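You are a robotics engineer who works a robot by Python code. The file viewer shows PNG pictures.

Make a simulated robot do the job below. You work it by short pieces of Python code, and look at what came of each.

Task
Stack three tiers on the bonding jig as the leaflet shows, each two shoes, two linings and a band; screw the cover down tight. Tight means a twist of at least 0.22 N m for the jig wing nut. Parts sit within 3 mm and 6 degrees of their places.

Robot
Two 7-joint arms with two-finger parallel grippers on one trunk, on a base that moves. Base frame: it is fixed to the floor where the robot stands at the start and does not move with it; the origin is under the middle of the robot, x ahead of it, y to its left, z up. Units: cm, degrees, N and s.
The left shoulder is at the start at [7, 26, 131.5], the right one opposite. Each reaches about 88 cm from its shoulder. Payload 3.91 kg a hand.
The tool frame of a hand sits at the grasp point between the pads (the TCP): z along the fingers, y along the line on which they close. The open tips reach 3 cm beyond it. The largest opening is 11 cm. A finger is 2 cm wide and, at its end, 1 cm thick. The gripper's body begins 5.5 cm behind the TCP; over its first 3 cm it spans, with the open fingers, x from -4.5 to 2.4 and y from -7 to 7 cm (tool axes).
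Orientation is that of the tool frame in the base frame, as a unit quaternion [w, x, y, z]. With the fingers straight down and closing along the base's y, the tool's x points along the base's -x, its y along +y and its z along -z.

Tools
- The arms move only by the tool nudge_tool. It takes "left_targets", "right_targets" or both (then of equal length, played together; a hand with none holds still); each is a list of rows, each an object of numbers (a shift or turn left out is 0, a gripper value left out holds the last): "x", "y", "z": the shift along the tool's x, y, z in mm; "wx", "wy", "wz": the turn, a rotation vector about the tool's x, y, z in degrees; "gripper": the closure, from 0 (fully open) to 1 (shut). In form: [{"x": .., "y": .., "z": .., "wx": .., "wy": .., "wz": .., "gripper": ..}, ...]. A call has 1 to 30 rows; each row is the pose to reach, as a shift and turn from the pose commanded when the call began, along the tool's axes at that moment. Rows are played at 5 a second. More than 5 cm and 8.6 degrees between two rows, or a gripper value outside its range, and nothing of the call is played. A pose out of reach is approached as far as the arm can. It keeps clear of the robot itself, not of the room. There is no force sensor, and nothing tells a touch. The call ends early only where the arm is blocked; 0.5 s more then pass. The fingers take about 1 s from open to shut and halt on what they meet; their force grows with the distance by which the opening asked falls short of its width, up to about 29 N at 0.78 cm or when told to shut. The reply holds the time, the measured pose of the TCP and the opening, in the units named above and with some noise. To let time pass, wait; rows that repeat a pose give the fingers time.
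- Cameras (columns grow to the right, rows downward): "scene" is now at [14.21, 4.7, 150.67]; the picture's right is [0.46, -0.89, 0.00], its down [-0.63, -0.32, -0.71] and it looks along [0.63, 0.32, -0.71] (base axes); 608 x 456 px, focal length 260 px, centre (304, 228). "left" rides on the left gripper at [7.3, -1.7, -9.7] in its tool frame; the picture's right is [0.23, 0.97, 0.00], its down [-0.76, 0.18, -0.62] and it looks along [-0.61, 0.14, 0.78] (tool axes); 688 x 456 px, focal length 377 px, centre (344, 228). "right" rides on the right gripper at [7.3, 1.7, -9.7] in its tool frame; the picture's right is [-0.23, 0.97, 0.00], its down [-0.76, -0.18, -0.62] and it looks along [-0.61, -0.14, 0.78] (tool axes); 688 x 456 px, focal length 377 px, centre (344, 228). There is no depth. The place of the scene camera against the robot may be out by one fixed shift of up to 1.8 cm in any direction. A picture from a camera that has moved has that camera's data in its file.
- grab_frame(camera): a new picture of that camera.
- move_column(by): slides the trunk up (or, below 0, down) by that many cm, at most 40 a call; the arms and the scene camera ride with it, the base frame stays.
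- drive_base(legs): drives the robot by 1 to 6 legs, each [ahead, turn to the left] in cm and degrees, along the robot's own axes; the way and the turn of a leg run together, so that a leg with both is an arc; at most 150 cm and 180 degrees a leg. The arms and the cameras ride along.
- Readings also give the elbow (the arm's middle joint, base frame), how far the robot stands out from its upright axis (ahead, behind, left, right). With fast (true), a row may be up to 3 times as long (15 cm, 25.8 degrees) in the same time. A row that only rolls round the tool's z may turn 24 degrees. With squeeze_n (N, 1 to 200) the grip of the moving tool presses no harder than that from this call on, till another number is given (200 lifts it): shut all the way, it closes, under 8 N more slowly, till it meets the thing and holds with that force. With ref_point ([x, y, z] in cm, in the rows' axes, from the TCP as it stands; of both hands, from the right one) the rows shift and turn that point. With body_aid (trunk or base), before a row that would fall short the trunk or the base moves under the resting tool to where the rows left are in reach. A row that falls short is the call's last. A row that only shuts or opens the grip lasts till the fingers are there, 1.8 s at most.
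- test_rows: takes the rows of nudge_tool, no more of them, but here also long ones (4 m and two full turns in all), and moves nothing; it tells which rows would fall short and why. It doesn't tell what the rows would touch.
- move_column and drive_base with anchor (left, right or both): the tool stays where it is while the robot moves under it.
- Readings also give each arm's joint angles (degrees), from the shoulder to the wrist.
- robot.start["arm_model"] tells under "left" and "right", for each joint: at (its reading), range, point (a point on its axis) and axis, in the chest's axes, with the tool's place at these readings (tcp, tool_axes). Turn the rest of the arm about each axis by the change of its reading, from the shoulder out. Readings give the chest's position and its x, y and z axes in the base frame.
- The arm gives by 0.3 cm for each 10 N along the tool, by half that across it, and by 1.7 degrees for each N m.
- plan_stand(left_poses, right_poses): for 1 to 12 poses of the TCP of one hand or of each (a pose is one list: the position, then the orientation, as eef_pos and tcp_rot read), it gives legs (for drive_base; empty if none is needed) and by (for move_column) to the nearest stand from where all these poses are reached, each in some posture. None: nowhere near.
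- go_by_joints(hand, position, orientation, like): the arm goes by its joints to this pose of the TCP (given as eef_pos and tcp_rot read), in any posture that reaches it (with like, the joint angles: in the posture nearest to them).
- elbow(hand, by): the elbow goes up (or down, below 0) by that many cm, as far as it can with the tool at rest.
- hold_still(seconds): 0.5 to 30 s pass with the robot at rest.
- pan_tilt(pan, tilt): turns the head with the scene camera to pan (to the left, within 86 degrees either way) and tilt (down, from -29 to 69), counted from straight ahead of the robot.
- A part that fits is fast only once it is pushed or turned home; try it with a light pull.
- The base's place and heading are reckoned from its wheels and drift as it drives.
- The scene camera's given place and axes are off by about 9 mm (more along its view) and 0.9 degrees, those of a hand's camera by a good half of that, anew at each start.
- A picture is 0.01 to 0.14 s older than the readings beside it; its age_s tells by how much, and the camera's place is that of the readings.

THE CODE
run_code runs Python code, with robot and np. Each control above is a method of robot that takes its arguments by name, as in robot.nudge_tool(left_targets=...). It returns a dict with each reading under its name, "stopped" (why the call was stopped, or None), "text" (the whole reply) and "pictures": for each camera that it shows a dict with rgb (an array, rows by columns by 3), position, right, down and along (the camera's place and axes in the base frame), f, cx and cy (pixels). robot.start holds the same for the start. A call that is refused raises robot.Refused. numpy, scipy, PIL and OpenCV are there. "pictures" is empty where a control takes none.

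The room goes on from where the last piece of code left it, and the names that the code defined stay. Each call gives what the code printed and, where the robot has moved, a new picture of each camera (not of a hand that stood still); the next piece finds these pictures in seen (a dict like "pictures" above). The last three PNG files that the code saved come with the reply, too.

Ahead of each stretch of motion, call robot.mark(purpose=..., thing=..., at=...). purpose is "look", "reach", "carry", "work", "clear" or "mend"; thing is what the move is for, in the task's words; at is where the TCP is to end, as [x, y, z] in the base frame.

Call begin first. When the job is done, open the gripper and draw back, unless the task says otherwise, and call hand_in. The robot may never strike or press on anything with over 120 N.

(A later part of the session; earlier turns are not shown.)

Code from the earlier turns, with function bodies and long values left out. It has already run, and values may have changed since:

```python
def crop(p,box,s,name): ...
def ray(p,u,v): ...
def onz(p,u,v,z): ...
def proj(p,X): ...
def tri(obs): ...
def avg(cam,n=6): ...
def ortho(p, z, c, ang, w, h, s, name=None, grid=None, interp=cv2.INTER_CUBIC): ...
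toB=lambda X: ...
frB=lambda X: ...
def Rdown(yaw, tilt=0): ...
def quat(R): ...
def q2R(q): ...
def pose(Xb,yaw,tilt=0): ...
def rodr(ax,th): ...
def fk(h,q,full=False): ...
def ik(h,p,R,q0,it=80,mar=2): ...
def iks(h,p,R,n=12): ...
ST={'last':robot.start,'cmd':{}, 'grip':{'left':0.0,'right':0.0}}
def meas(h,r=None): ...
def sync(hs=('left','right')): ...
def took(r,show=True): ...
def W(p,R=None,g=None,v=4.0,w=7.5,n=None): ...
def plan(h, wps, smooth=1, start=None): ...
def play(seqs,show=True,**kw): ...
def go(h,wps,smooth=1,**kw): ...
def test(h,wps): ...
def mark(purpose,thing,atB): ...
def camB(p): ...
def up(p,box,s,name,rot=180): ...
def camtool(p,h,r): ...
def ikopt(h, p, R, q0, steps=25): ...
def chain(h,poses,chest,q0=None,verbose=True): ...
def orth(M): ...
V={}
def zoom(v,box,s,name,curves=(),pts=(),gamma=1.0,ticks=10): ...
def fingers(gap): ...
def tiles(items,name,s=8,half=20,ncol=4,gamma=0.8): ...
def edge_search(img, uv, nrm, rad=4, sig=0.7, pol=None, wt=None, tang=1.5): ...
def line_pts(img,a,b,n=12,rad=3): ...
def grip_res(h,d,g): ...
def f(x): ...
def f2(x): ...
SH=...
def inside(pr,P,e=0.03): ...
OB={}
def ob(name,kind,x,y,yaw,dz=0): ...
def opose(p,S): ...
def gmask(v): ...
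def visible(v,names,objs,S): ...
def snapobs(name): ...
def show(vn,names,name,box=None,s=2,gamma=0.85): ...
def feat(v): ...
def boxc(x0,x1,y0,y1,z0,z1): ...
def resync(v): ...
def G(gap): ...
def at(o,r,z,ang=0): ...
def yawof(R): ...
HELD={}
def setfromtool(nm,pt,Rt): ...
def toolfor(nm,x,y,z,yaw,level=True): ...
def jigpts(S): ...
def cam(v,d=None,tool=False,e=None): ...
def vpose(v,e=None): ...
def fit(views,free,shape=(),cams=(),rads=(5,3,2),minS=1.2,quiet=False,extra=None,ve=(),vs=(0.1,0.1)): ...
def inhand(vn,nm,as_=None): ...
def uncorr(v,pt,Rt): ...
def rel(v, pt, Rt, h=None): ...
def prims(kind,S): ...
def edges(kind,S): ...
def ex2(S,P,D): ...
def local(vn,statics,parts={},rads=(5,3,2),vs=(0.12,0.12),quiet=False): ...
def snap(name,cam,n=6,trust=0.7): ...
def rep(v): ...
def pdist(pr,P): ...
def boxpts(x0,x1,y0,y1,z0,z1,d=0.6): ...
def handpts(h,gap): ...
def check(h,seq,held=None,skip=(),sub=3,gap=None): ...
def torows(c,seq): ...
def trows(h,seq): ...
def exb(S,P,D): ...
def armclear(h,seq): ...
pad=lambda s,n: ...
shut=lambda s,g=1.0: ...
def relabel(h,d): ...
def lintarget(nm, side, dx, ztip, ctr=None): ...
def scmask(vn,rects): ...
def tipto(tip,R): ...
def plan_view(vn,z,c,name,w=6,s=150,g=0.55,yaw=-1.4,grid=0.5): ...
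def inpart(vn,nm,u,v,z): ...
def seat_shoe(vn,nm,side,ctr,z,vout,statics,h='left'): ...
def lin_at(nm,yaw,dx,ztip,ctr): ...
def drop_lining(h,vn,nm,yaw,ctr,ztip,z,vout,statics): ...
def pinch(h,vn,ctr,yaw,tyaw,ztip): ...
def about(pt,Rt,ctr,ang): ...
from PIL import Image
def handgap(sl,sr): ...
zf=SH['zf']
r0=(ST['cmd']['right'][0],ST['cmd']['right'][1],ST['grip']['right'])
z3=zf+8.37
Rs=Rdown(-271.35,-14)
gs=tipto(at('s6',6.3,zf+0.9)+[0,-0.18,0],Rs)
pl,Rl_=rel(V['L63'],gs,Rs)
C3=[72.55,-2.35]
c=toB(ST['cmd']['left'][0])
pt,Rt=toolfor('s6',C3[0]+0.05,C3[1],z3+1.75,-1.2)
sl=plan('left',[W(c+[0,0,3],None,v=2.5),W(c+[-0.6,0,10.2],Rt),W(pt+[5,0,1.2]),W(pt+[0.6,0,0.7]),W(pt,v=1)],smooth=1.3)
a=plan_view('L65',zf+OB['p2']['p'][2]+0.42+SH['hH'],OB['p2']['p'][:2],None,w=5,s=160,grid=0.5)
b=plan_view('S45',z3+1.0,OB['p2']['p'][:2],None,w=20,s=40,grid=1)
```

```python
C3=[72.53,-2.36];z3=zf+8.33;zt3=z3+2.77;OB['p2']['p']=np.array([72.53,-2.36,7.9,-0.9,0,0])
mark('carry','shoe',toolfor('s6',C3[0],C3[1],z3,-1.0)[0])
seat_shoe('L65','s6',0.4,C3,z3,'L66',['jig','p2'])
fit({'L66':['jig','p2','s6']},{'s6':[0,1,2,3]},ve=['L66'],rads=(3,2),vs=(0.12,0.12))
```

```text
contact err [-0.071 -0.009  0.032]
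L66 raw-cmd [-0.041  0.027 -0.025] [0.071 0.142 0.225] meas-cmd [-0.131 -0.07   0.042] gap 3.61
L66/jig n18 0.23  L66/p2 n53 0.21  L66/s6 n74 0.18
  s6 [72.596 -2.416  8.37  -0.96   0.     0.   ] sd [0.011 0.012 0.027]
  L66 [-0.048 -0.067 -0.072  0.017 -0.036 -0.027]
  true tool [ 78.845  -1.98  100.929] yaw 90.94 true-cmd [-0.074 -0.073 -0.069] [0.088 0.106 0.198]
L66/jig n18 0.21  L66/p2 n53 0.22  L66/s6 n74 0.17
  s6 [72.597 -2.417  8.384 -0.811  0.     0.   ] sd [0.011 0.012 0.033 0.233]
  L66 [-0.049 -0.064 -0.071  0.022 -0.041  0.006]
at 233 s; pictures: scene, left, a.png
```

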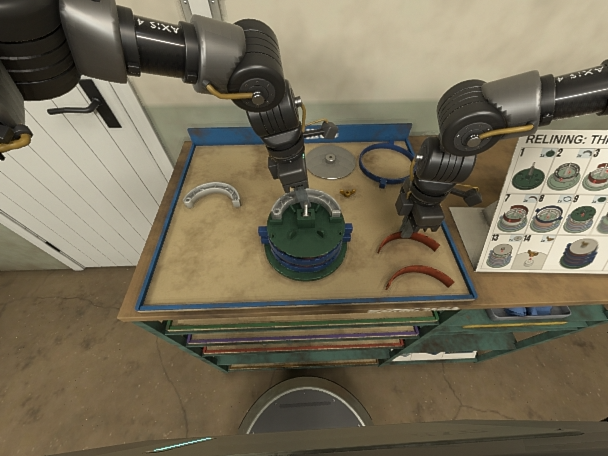

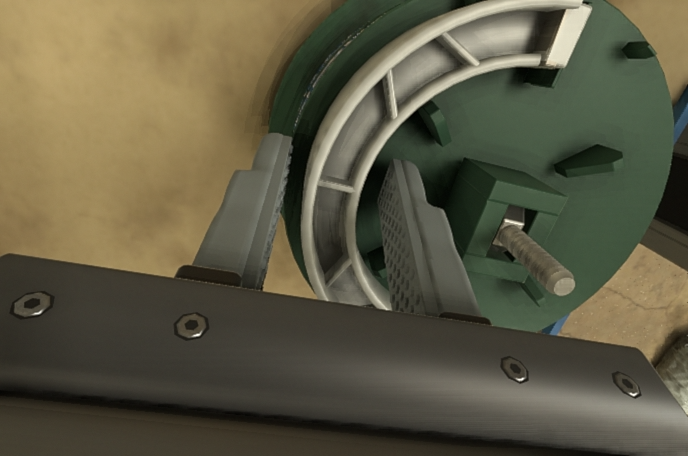

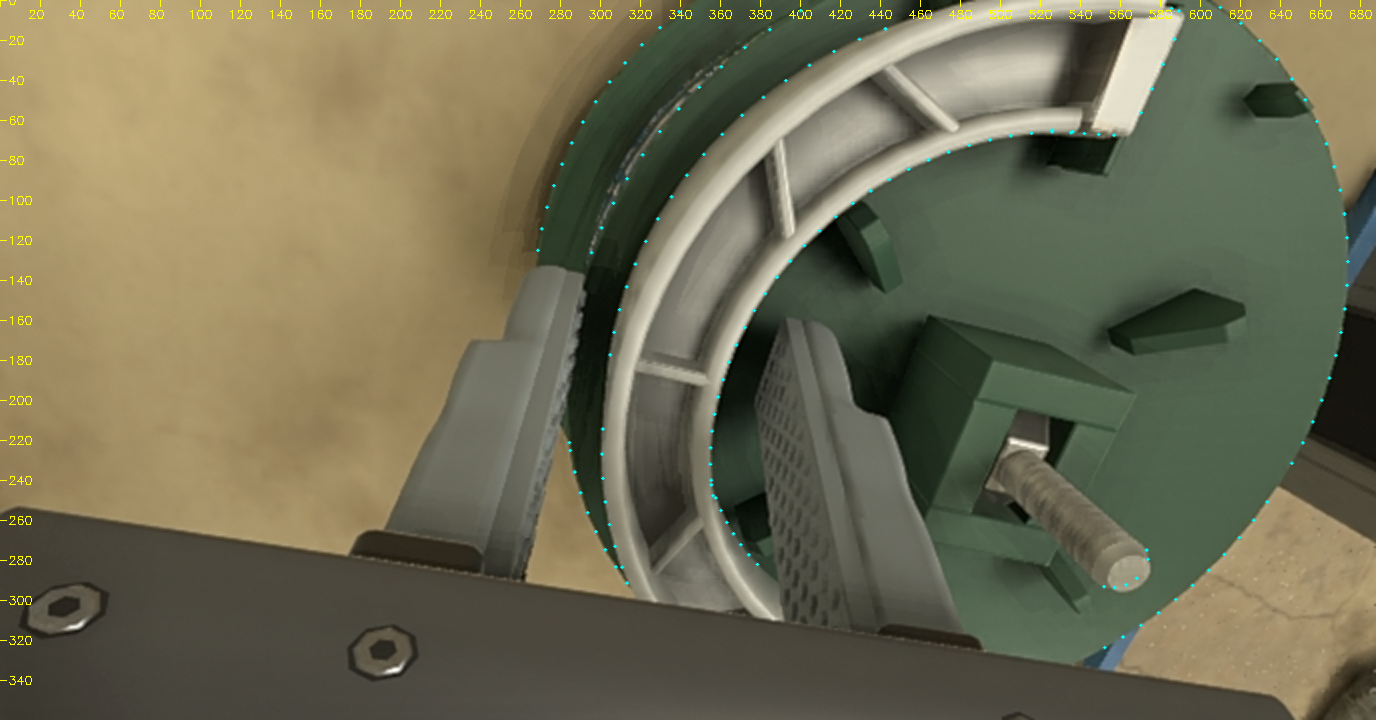

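```python
z3=zf+8.36;zt3=z3+2.76
c=toB(ST['cmd']['left'][0]);Rs=Rdown(-271.4);gs=at('s5',6.3,zf+3.8)
sl=plan('left',[W(c+[0,0.5,2.0],None,v=2),W(c+[0.3,1.5,3.8],None),W([88,15,103],Rdown(-271.4,-4),G(4.4)),W(gs+[0,-0.5,6],Rs),W(gs+[0,0,2.8],Rs,G(4.4),v=3)],smooth=1.3)
check('left',sl)
if trows('left',sl+plan('left',[W(gs),W(gs+[-2,0,10])],start=sl[-1])):
    mark('reach','shoe',gs);play({'left':sl})
    rep(snap('L67','left',4));snap('S47','scene',6);fit({'L67':['s5']},{'s5':[0,1,3]},rads=(7,4,2));show('L67',['s5'],'a.png')
    zoom(V['S47'],(250,170,360,290),7,'b.png',gamma=0.7)
```

```text
rows 11 fing-s6 0.62@2; fing-p2 0.82@1; fing-s5 1.42@11
every row is in reach
t 235.4 stopped None
  left B [91.053 21.22  95.59 ] gap 4.35 err [-0.073  0.089  0.074] [ 0.281 -0.229 -0.012] q [99.5, 10.5, -127.1, 56.2, -64.5, 26.6, -132.3]
  right B [ 72.706 -25.814  94.07 ] gap 0.42 err [0.07  0.073 0.167] [-0.077 -0.348  0.08 ] q [105.1, 32.1, -124.2, 112.0, -61.6, 2.1, 77.4]
  chest [ 24.567  -0.287 124.71 ]
L67 raw-cmd [-0.013  0.227 -0.018] [ 0.173 -0.156 -0.066] meas-cmd [-0.073  0.089  0.074] gap 4.35
L67/s5 n81 0.52
  s5 [84.803 21.418  0.    -0.55   0.     0.   ] sd [0.008 0.01  0.163]
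at 235 s; pictures: scene, left, a.png, b.png
```

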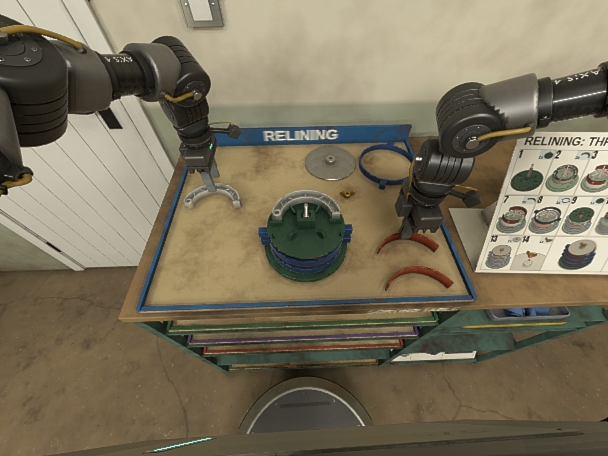

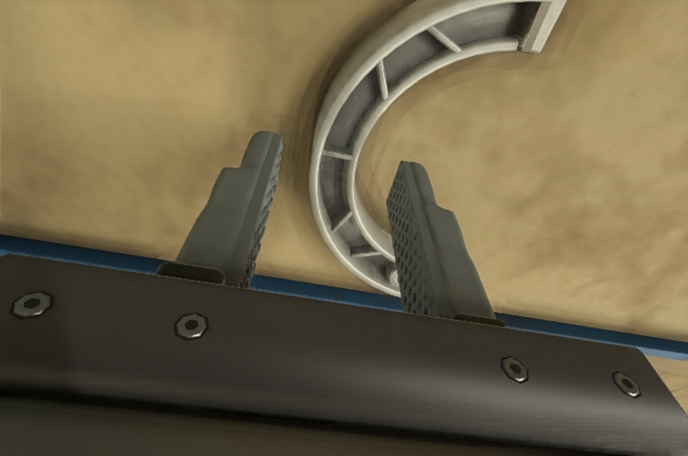

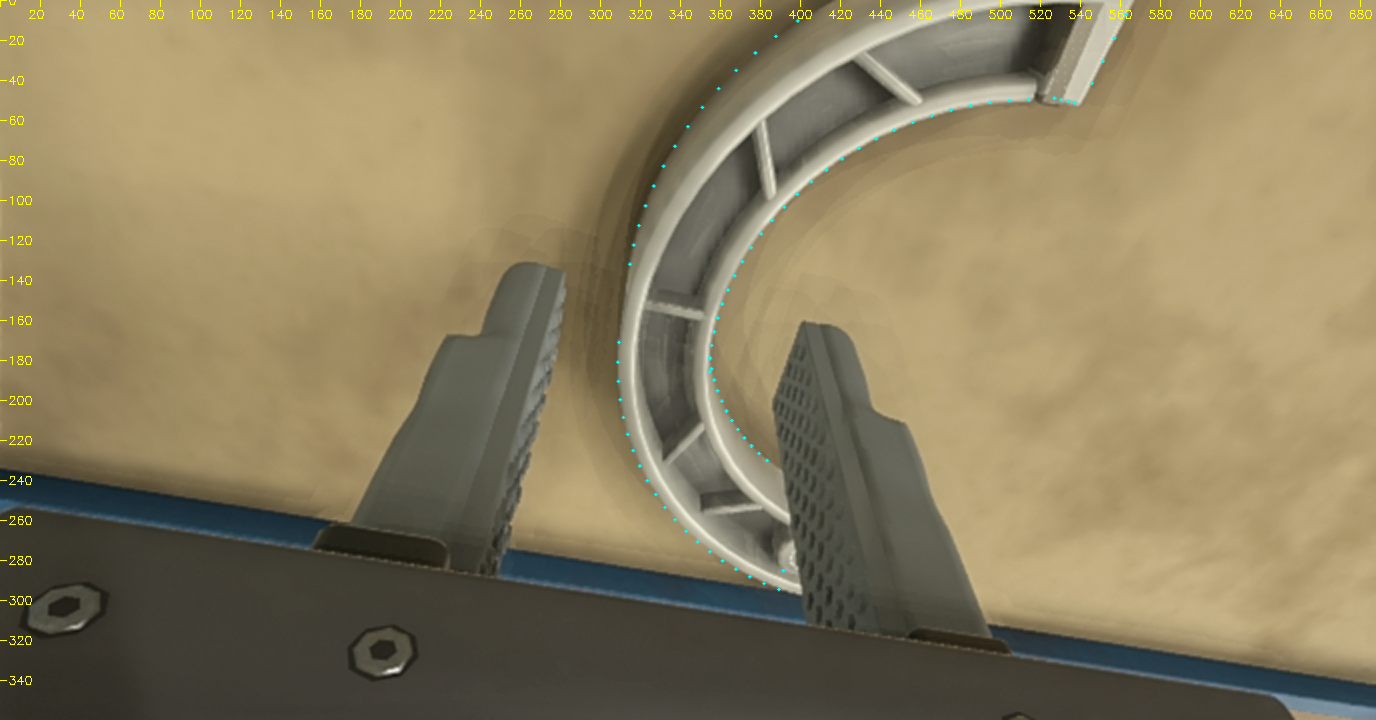

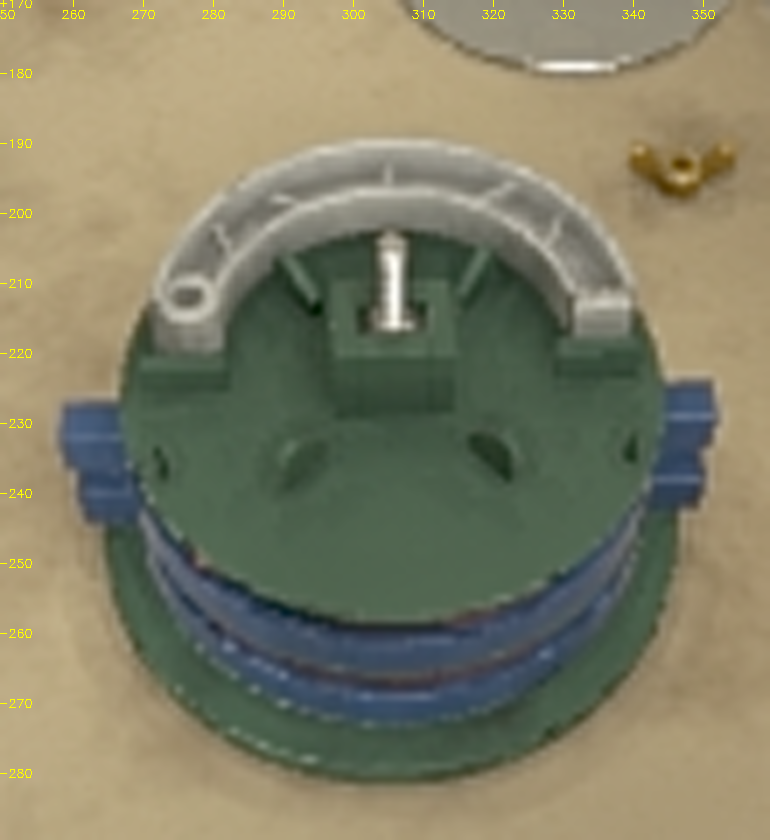

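```python
fit({'L67':['s5']},{'s5':[0,1,3]},ve=['L67'],rads=(4,3,2),vs=(0.15,0.15))
yw=0.5*(OB['s5']['p'][3]-1.4);OB['s5']['p'][3]=yw
pl,Rl_=rel(V['L67'],at('s5',6.3,zf+3.85),Rdown(-270+yw));print(pl)
sl=plan('left',[W(pl+[0,0,1.2],Rl_,G(4.0),v=1.4),W(pl,v=1.1)],smooth=0.8);check('left',sl)
mark('reach','shoe',pl);play({'left':shut(sl)})
rep(snap('L68','left',3));V['L68']['e']=V['L67']['e'].copy();fit({'L68':['s5']},{'s5':[0,1,3]},ve=['L68'],rads=(5,3,2),vs=(0.15,0.15));inhand('L68','s5');print(HELD['s5'][1]);show('L68',['s5'],'a.png');
```

```text
L67/s5 n83 0.18
  s5 [84.803 21.478  0.    -1.304  0.     0.   ] sd [0.15  0.151 0.284]
  L67 [ 0.     0.     0.158 -0.077 -0.017 -0.   ]
[91.114 21.282 92.599]
rows 4 fing-floor 0.67@4; fing-s5 0.94@4
t 237.3 stopped None
  left B [91.089 21.325 92.7  ] gap 2.27 err [-0.025  0.043  0.101] [ 0.192 -0.112 -0.126] q [96.4, 9.8, -128.0, 53.9, -62.5, 26.2, -132.6]
  right B [ 72.697 -25.81   94.08 ] gap 0.42 err [0.061 0.077 0.177] [-0.077 -0.348  0.08 ] q [105.1, 32.1, -124.2, 112.0, -61.6, 2.1, 77.4]
  chest [ 24.567  -0.287 124.7  ]
L68 raw-cmd [-0.053  0.109 -0.034] [ 0.323  0.057 -0.009] meas-cmd [-0.025  0.043  0.101] gap 2.27
L68/s5 n52 0.19
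  s5 [84.87  21.495  0.    -1.175  0.     0.   ] sd [0.15  0.151 0.266]
  L68 [ 0.     0.     0.087 -0.06  -0.043 -0.   ]
in hand s5 [-0.039  6.222  3.802]
[[-0.002 -1.    -0.003]
 [-1.     0.002  0.003]
 [-0.003  0.003 -1.   ]]
at 237 s; pictures: scene, left, a.png
```

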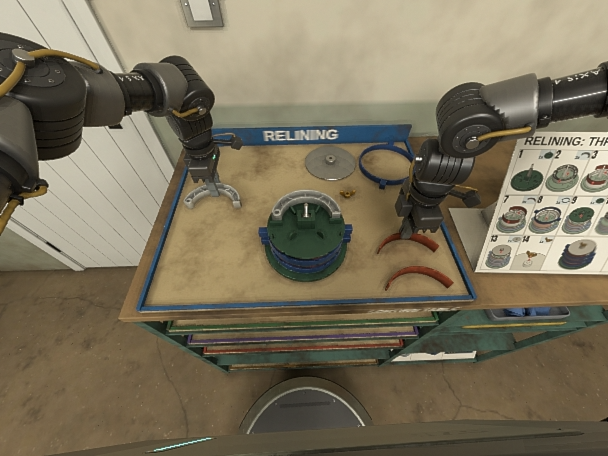

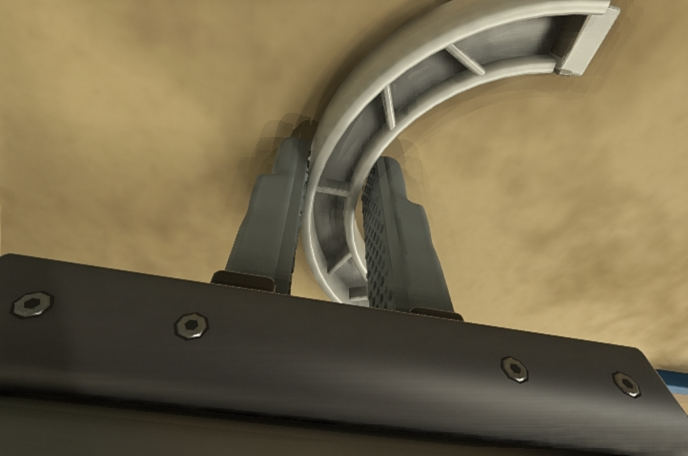

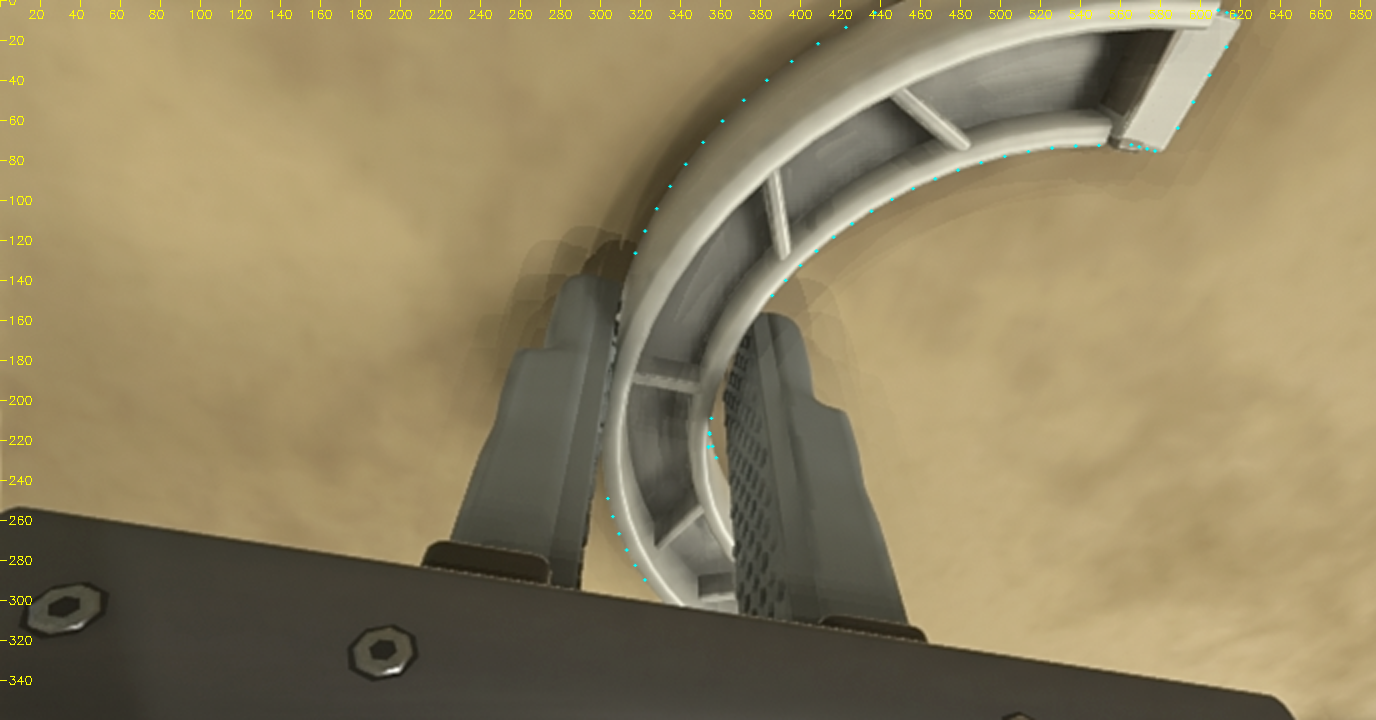

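```python
c=toB(ST['cmd']['left'][0])
pt,Rt=toolfor('s5',C3[0]-0.08,C3[1],z3+1.75,179.1);print(pt,yawof(Rt))
sl=plan('left',[W(c+[0,0,2.5],None,v=2.5),W(c+[-3,0,6],Rdown(-256)),W([76,19,103.5],Rdown(-181)),W([65.5,8,105.3],Rdown(-122)),W(pt+[-1.8,0.6,2.4],Rt),W(pt+[-0.5,0,0.9],v=1.5),W(pt,v=1)],smooth=1.5)
check('left',sl,'s5');handgap(sl,[r0])
if trows('left',sl):
    mark('carry','shoe',pt);play({'left':sl})
    rep(snap('L69','left',5));snap('S48','scene',8);setfromtool('s5',*vpose(V['L69']));print(OB['s5']['p'])
    V['L69']['e']=np.zeros(6);fit({'L69':['jig','p2','s5','s6']},{'s5':[0,1,3]},ve=['L69'],rads=(4,3,2),vs=(0.12,0.12));inhand('L69','s5','tmp')
    show('L69',['s5','s6','jig','p2'],'a.png');show('S48',['s5','s6','jig','p2','b1','b2'],'b.png',box=(250,160,360,290),s=7)
```

```text
[ 66.217  -2.199 102.807] -91.01984210002473
rows 29 held-floor 0.16@1; held-s6 0.88@29; fing-floor 0.97@1
hand gap (15.2, 28)
every row is in reach
t 243.6 stopped None
  left B [ 66.078  -2.174 102.72 ] gap 2.26 err [-0.139  0.025 -0.087] [ 0.289 -0.006  0.022] q [111.3, -3.4, -106.6, 107.9, -66.7, 14.8, 110.4]
  right B [ 72.715 -25.818  94.07 ] gap 0.42 err [0.079 0.069 0.167] [-0.077 -0.348  0.08 ] q [105.4, 32.1, -124.1, 112.1, -61.7, 2.3, 77.5]
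  chest [ 24.497  -0.223 124.49 ]
L69 raw-cmd [-0.115  0.031 -0.207] [ 0.206  0.014 -0.046] meas-cmd [-0.139  0.025 -0.087] gap 2.26
[ 72.411  -2.343  10.064 179.054   0.206   0.014]
L69/jig n28 0.33  L69/p2 n14 1.77  L69/s5 n49 0.25  L69/s6 n68 0.12
  s5 [ 72.331  -2.301  10.064 179.665   0.206   0.014] sd [0.018 0.015 0.21 ]
  L69 [-0.073  0.    -0.109 -0.07   0.073  0.048]
in hand s5 [0.002 6.22  3.685]
at 244 s; pictures: scene, left, a.png, b.png
```

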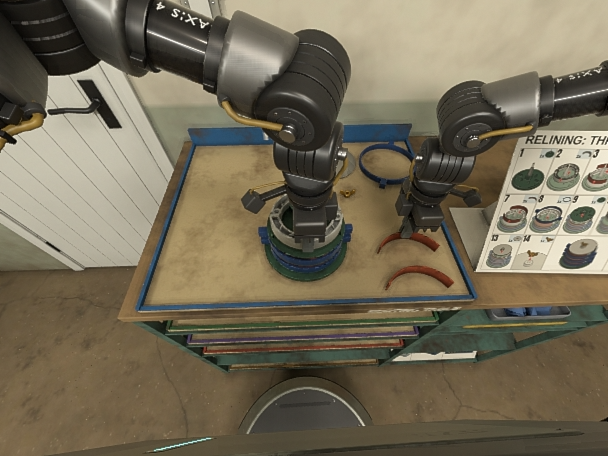

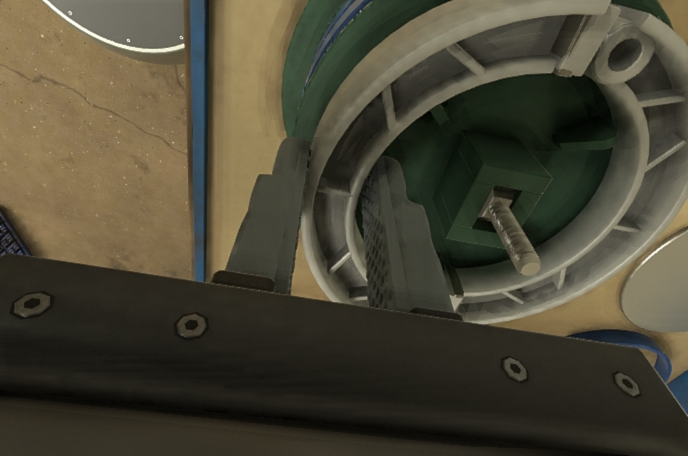

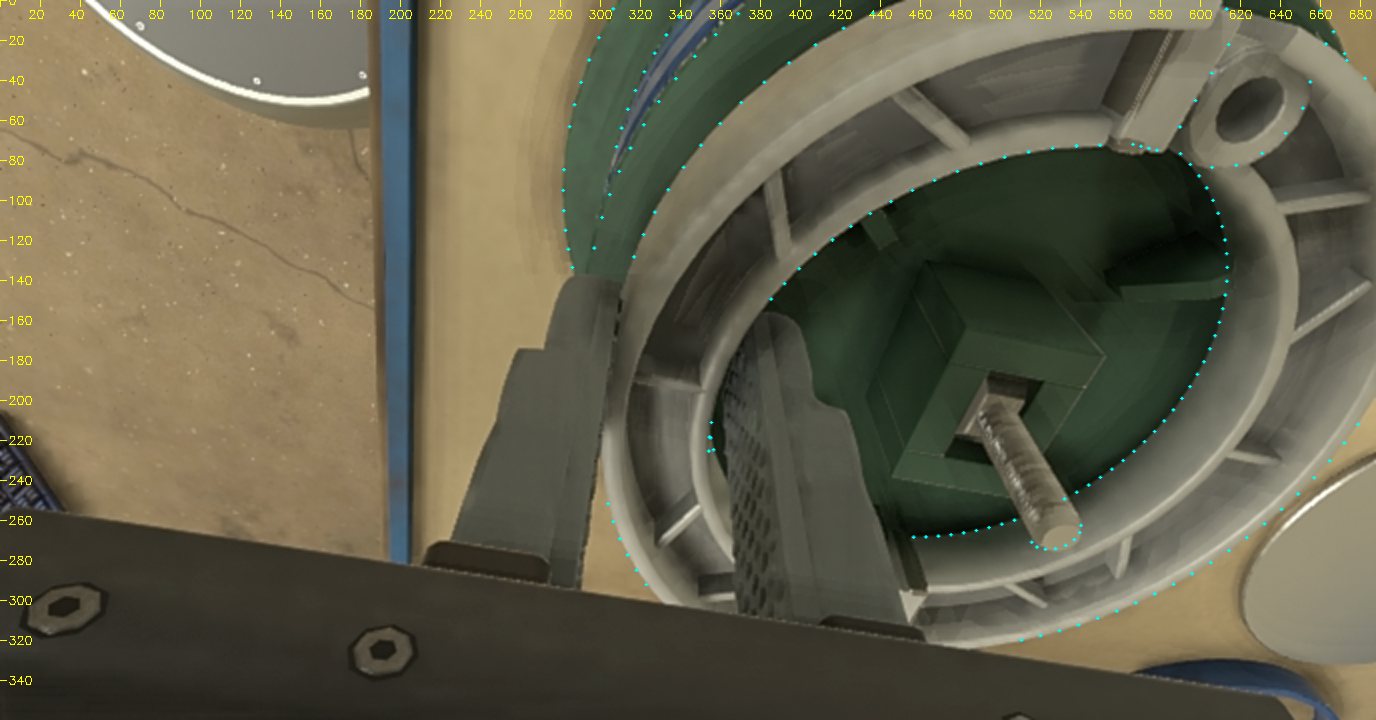

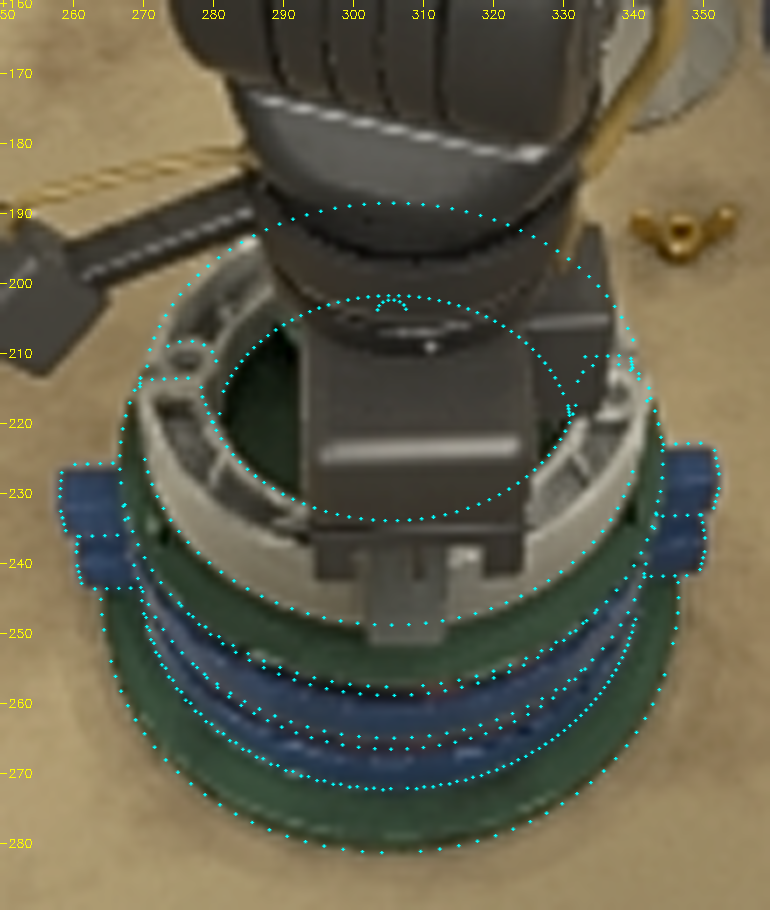

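```python
mark('carry','shoe',toolfor('s5',C3[0],C3[1],z3,179.1)[0])
seat_shoe('L69','s5',180.4,[72.54,-2.36],z3+0.03,'L70',['jig','s6'])
fit({'L70':['jig','s5','s6']},{'s5':[0,1,2,3]},ve=['L70'],rads=(3,2),vs=(0.12,0.12))
```

```text
contact err [ 0.042 -0.042  0.07 ]
L70 raw-cmd [ 0.153 -0.036 -0.11 ] [ 0.257 -0.157 -0.074] meas-cmd [ 0.021 -0.088  0.05 ] gap 3.57
L70/jig n26 0.64  L70/s6 n49 0.20  L70/s5 n70 0.12
  s5 [ 72.58   -2.36    8.366 179.04    0.      0.   ] sd [0.019 0.017 0.027]
  L70 [-0.07  -0.005 -0.066 -0.059 -0.045  0.002]
  true tool [ 66.345  -2.225 101.045] yaw -91.13 true-cmd [-0.044 -0.023 -0.075] [ 0.198 -0.203 -0.071]
L70/jig n26 0.67  L70/s5 n71 0.12  L70/s6 n49 0.20
  s5 [ 72.581  -2.358   8.371 179.104   0.      0.   ] sd [0.019 0.02  0.035 0.258]
  L70 [-0.068 -0.006 -0.065 -0.069 -0.037  0.015]
at 246 s; pictures: scene, left, a.png
```

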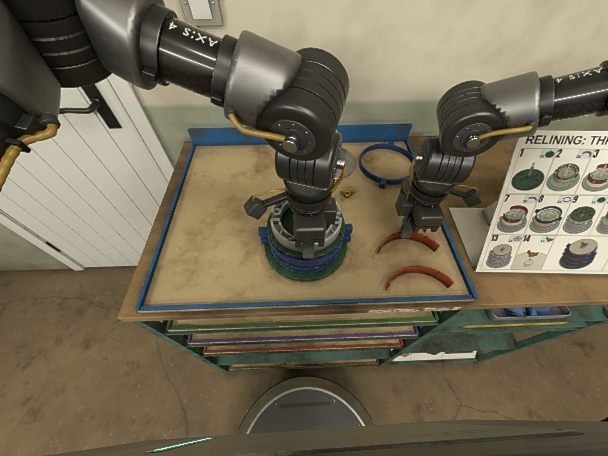

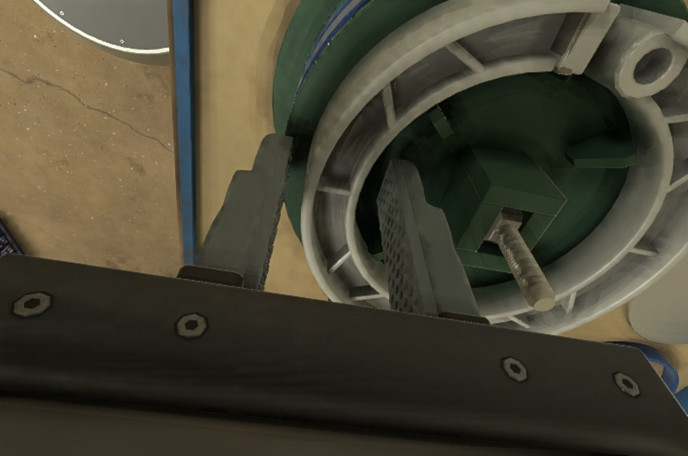

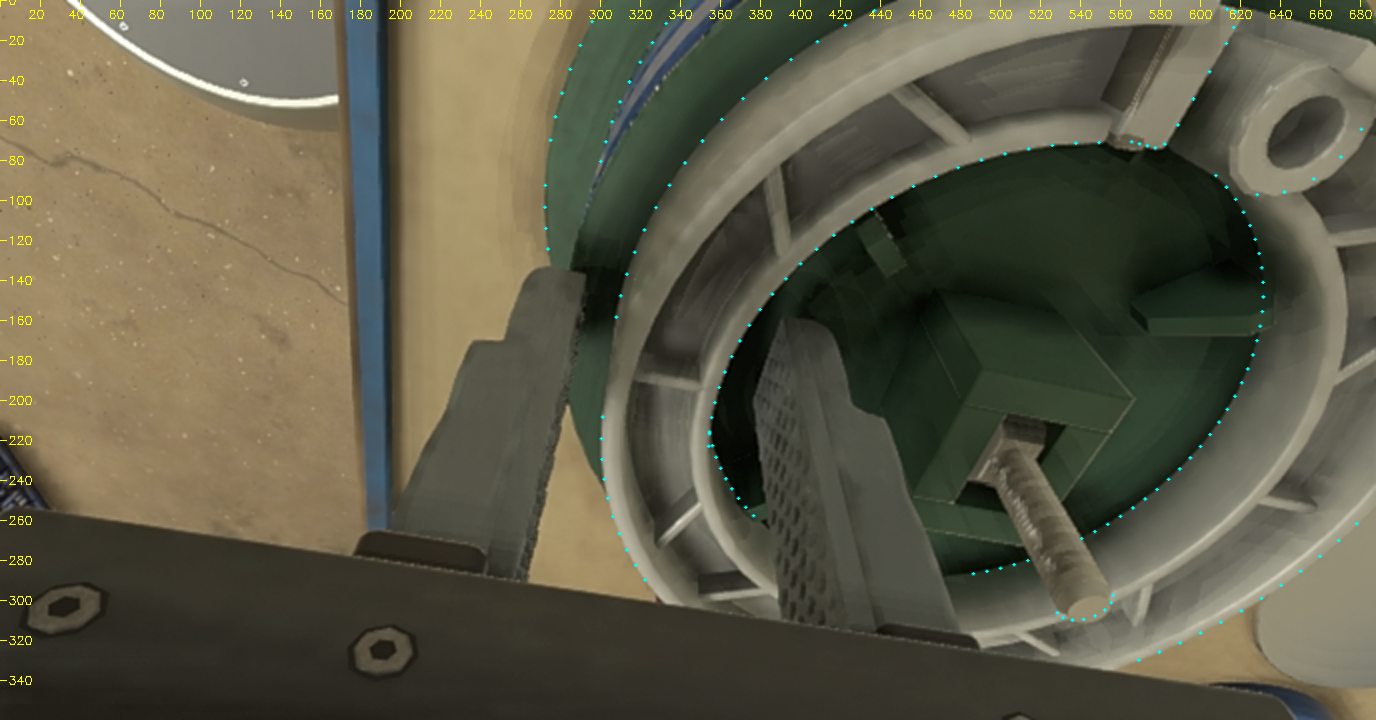

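```python
C3=[72.58,-2.39];c=toB(ST['cmd']['left'][0])
sl=plan('left',[W(c+[0,0,2.2],None,v=2.2),W(c+[-0.3,1.5,5],None,G(4.5)),W([68,8,109.5],Rdown(-91.4),G(6)),W([73,13.5,110.4],Rdown(-91.4),G(7.6))],smooth=1.5)
check('left',sl);ok=trows('left',sl)
pt,Rt=lin_at('l2',-0.9,0.5,zt3+0.5,C3);c=toB(ST['cmd']['right'][0]);print(pt,yawof(Rt));zc=zt3+5+1.0
sr=plan('right',[W(c+[0,0,3.2],None,v=2.5),W([77,-24.5,103],Rt),W([80.6,-17.5,zc]),W([pt[0]+0.2,pt[1]-1.0,zc]),W([pt[0]+0.1,pt[1],zc-0.6],v=2),W(pt,v=1.5)],smooth=1.5)
check('right',sr,'l2');ok&=trows('right',sr);handgap(sl,sr)
if ok:
    mark('carry','lining',pt);play({'left':sl,'right':sr})
    for n_,c_ in (('R58','right'),('L71','left')): rep(snap(n_,c_,5))
    setfromtool('l2',*vpose(V['R58']));print(OB['l2']['p'])
    V['R58']['e']=np.zeros(6);V['L71']['e']=np.zeros(6)
    fit({'R58':['jig','s5','s6','l2'],'L71':['jig','s5','s6','b1','b2','l2']},{'l2':[0,1,3]},ve=['R58','L71'],rads=(5,3,2),vs=(0.12,0.12));inhand('R58','l2','tmp');print(HELD['l2'][0])
    show('R58',['jig','s5','s6','l2'],'a.png');show('L71',['jig','s5','s6','b1','b2','l2'],'b.png',box=(200,110,420,310),s=5)
```

```text
rows 8 fing-s5 0.61@1; fing-p2 1.10@1
every row is in reach
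[ 80.655  -2.528 103.536] 89.26607944416776
rows 13 held-floor 0.18@1; held-s6 0.23@11; fing-s6 0.49@13; held-p2 1.24@13
every row is in reach
hand gap (8.1, 12)
t 248.8 stopped None
  left B [ 72.92   13.684 110.35 ] gap 7.61 err [-0.08   0.184 -0.05 ] [ 0.122 -0.194 -0.012] q [122.9, 18.9, -114.0, 110.7, -67.4, 24.4, 89.0]
  right B [ 80.67   -2.519 103.71 ] gap 0.42 err [0.015 0.009 0.174] [-0.341  0.089  0.148] q [110.4, -3.0, -115.8, 77.3, -68.5, 25.2, 80.7]
  chest [ 24.477  -0.269 124.46 ]
R58 raw-cmd [0.132 0.078 0.288] [-0.233  0.024  0.161] meas-cmd [0.015 0.009 0.174] gap 0.42
L71 raw-cmd [-0.05   0.118 -0.028] [ 0.033 -0.247 -0.019] meas-cmd [-0.08   0.184 -0.05 ] gap 7.61
[73.1   -2.427  9.637 -0.739 -0.233  0.024]
R58/jig n15 0.21  R58/s5 n42 0.20  R58/s6 n59 0.19  R58/l2 n29 0.46  L71/jig n70 0.30  L71/s5 n60 0.30  L71/s6 n45 0.24  L71/b1 n72 0.60  L71/b2 n77 1.04  L71/l2 n42 0.31
  l2 [72.971 -2.472  9.637 -1.246 -0.233  0.024] sd [0.012 0.021 0.205]
  R58 [-0.124 -0.03   0.059  0.024 -0.015 -0.015]
  L71 [-0.094  0.004 -0.159  0.008 -0.12  -0.028]
in hand l2 [-0.04   7.614  5.064]
[-0.059  7.608  5.006]
at 249 s; pictures: scene, right, left, a.png, b.png
```

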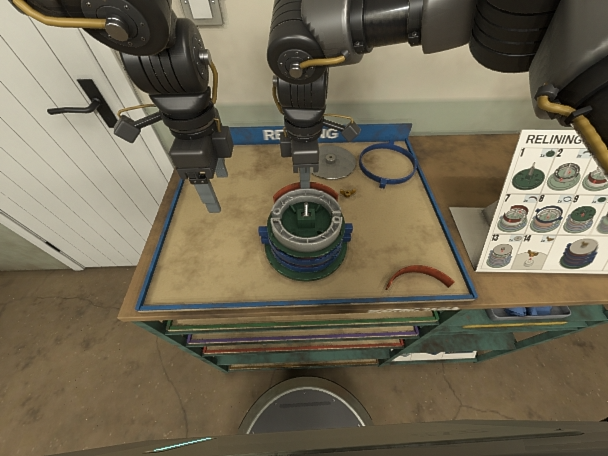

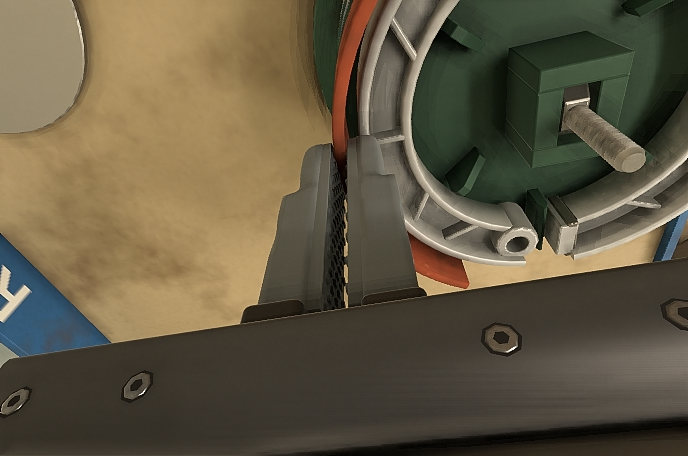

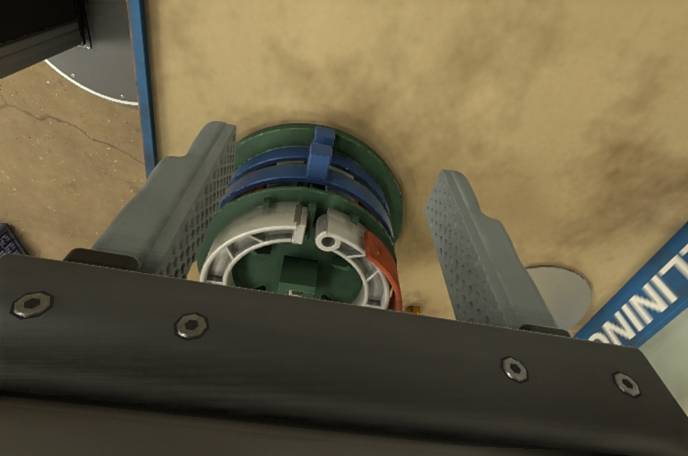

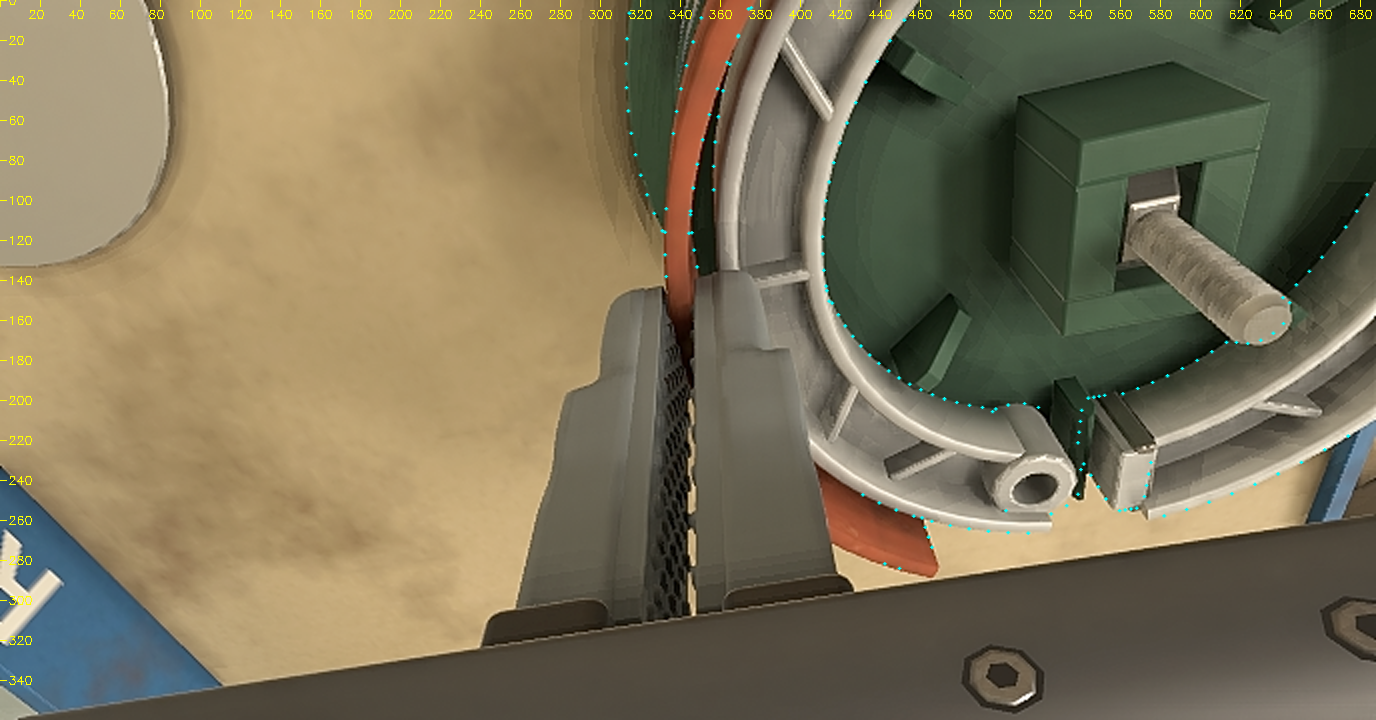

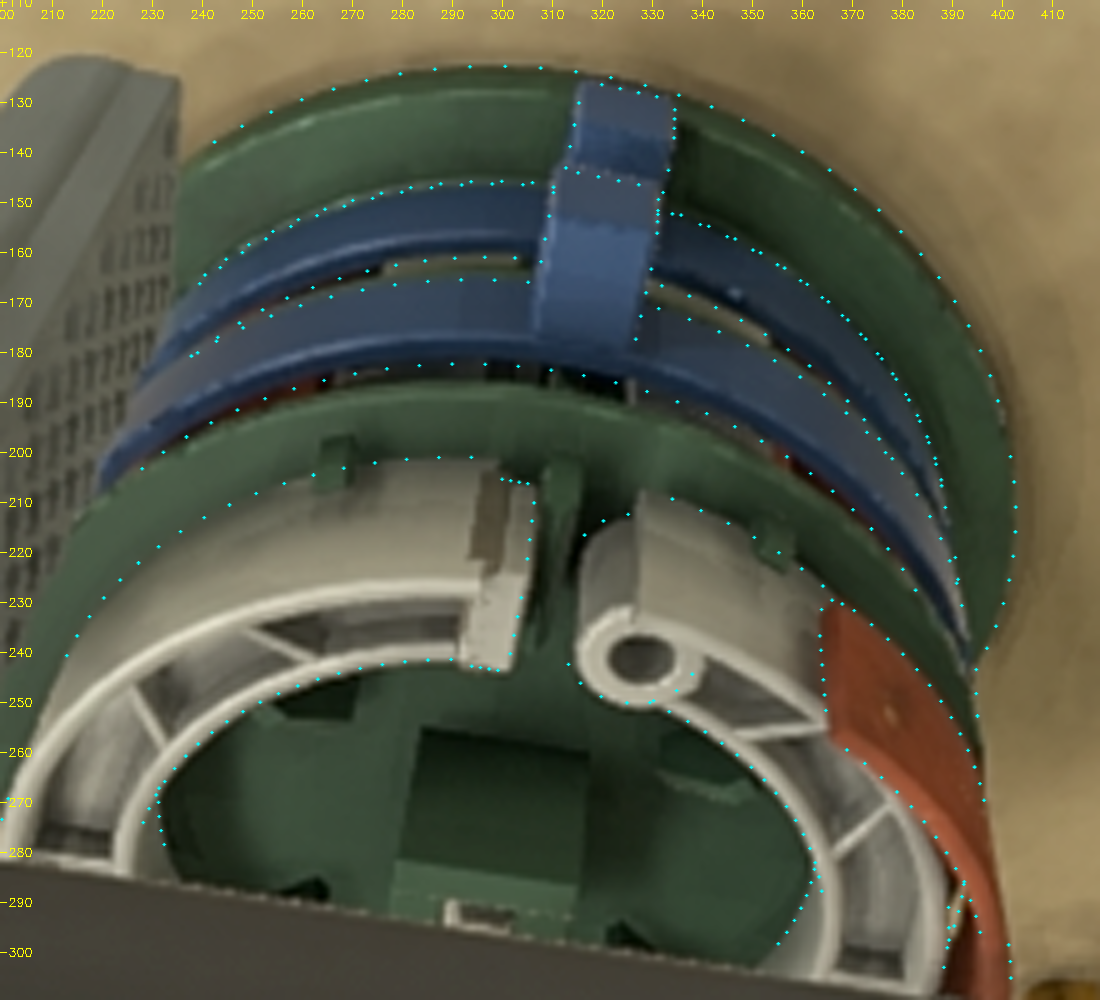

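```python
fit({'R58':['jig','s5','s6','l2'],'L71':['jig','s5','s6','b1','l2']},{'l2':[0,1,3],'s6':[0,1,3],'s5':[0,1,3]},ve=['R58','L71'],rads=(3,2),vs=(0.12,0.12));inhand('R58','l2')
ctr=[OB['s6']['p'][0],0.5*(OB['s6']['p'][1]-2.37)];print(ctr)
mark('carry','lining',lin_at('l2',-0.9,-0.04,zt3+0.2,ctr)[0])
drop_lining('right','R58','l2',-0.9,ctr,zt3+0.2,z3,'R59',['jig','s5','s6'])
snap('L72','left',4);V['L72']['e']=V['L71']['e'].copy()
fit({'R59':['jig','s5','s6','l2'],'L72':['jig','s5','s6','b1','l2']},{'l2':[0,1,2,3],'s6':[0,1,3]},ve=['R59','L72'],rads=(5,3,2),vs=(0.12,0.12))
show('R59',['jig','s5','s6','l2'],'a.png',box=(280,0,688,300),s=3);show('L72',['jig','s5','s6','l2'],'b.png',box=(200,150,420,310),s=5);
```

```text
R58/jig n17 0.14  R58/s5 n41 0.13  R58/s6 n61 0.24  R58/l2 n29 0.33  L71/jig n70 0.29  L71/s5 n60 0.15  L71/s6 n44 0.17  L71/b1 n73 0.47  L71/l2 n43 0.30
  l2 [73.023 -2.478  9.637 -1.236 -0.233  0.024] sd [0.018 0.025 0.205]
  s6 [72.649 -2.443  8.384 -2.068  0.     0.   ] sd [0.014 0.02  0.274]
  s5 [ 72.631  -2.4     8.371 178.844   0.      0.   ] sd [0.021 0.023 0.227]
  R58 [-0.063 -0.038 -0.001  0.082  0.118 -0.034]
  L71 [-0.026  0.018 -0.108  0.041  0.054  0.003]
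in hand l2 [-0.034  7.61   5.021]
[np.float64(72.6491635642606), np.float64(-2.406334758057542)]
err [0.027 0.038 0.243]
R59 raw-cmd [0.086 0.053 0.347] [ 0.098  0.06  -0.249] meas-cmd [0.11  0.077 0.063] gap 0.94
R59/jig n18 1.50  R59/s5 n42 0.47  R59/s6 n56 0.17  R59/l2 n35 0.21
  l2 [72.798 -2.355  8.36  -0.9    0.     0.   ] sd [0.012 0.024]
  R59 [ 0.07  -0.06   0.001  0.049  0.13   0.023]
  true tool [ 80.338  -2.472 103.23 ] yaw 89.37 true-cmd [ 0.099 -0.04   0.062] [ 0.147  0.19  -0.227]
R59/jig n17 0.19  R59/s5 n42 0.16  R59/s6 n55 0.15  R59/l2 n35 0.23  L72/jig n70 0.24  L72/s5 n61 0.15  L72/s6 n42 0.10  L72/b1 n73 0.49  L72/l2 n45 0.26
  l2 [72.717 -2.345  8.349 -1.176  0.     0.   ] sd [0.015 0.021 0.03  0.206]
  s6 [72.567 -2.455  8.384 -2.015  0.     0.   ] sd [0.014 0.016 0.238]
  R59 [-0.008 -0.045 -0.045  0.058  0.117  0.007]
  L72 [-0.027 -0.015 -0.106  0.062  0.026 -0.019]
at 251 s; pictures: scene, right, a.png, b.png
```

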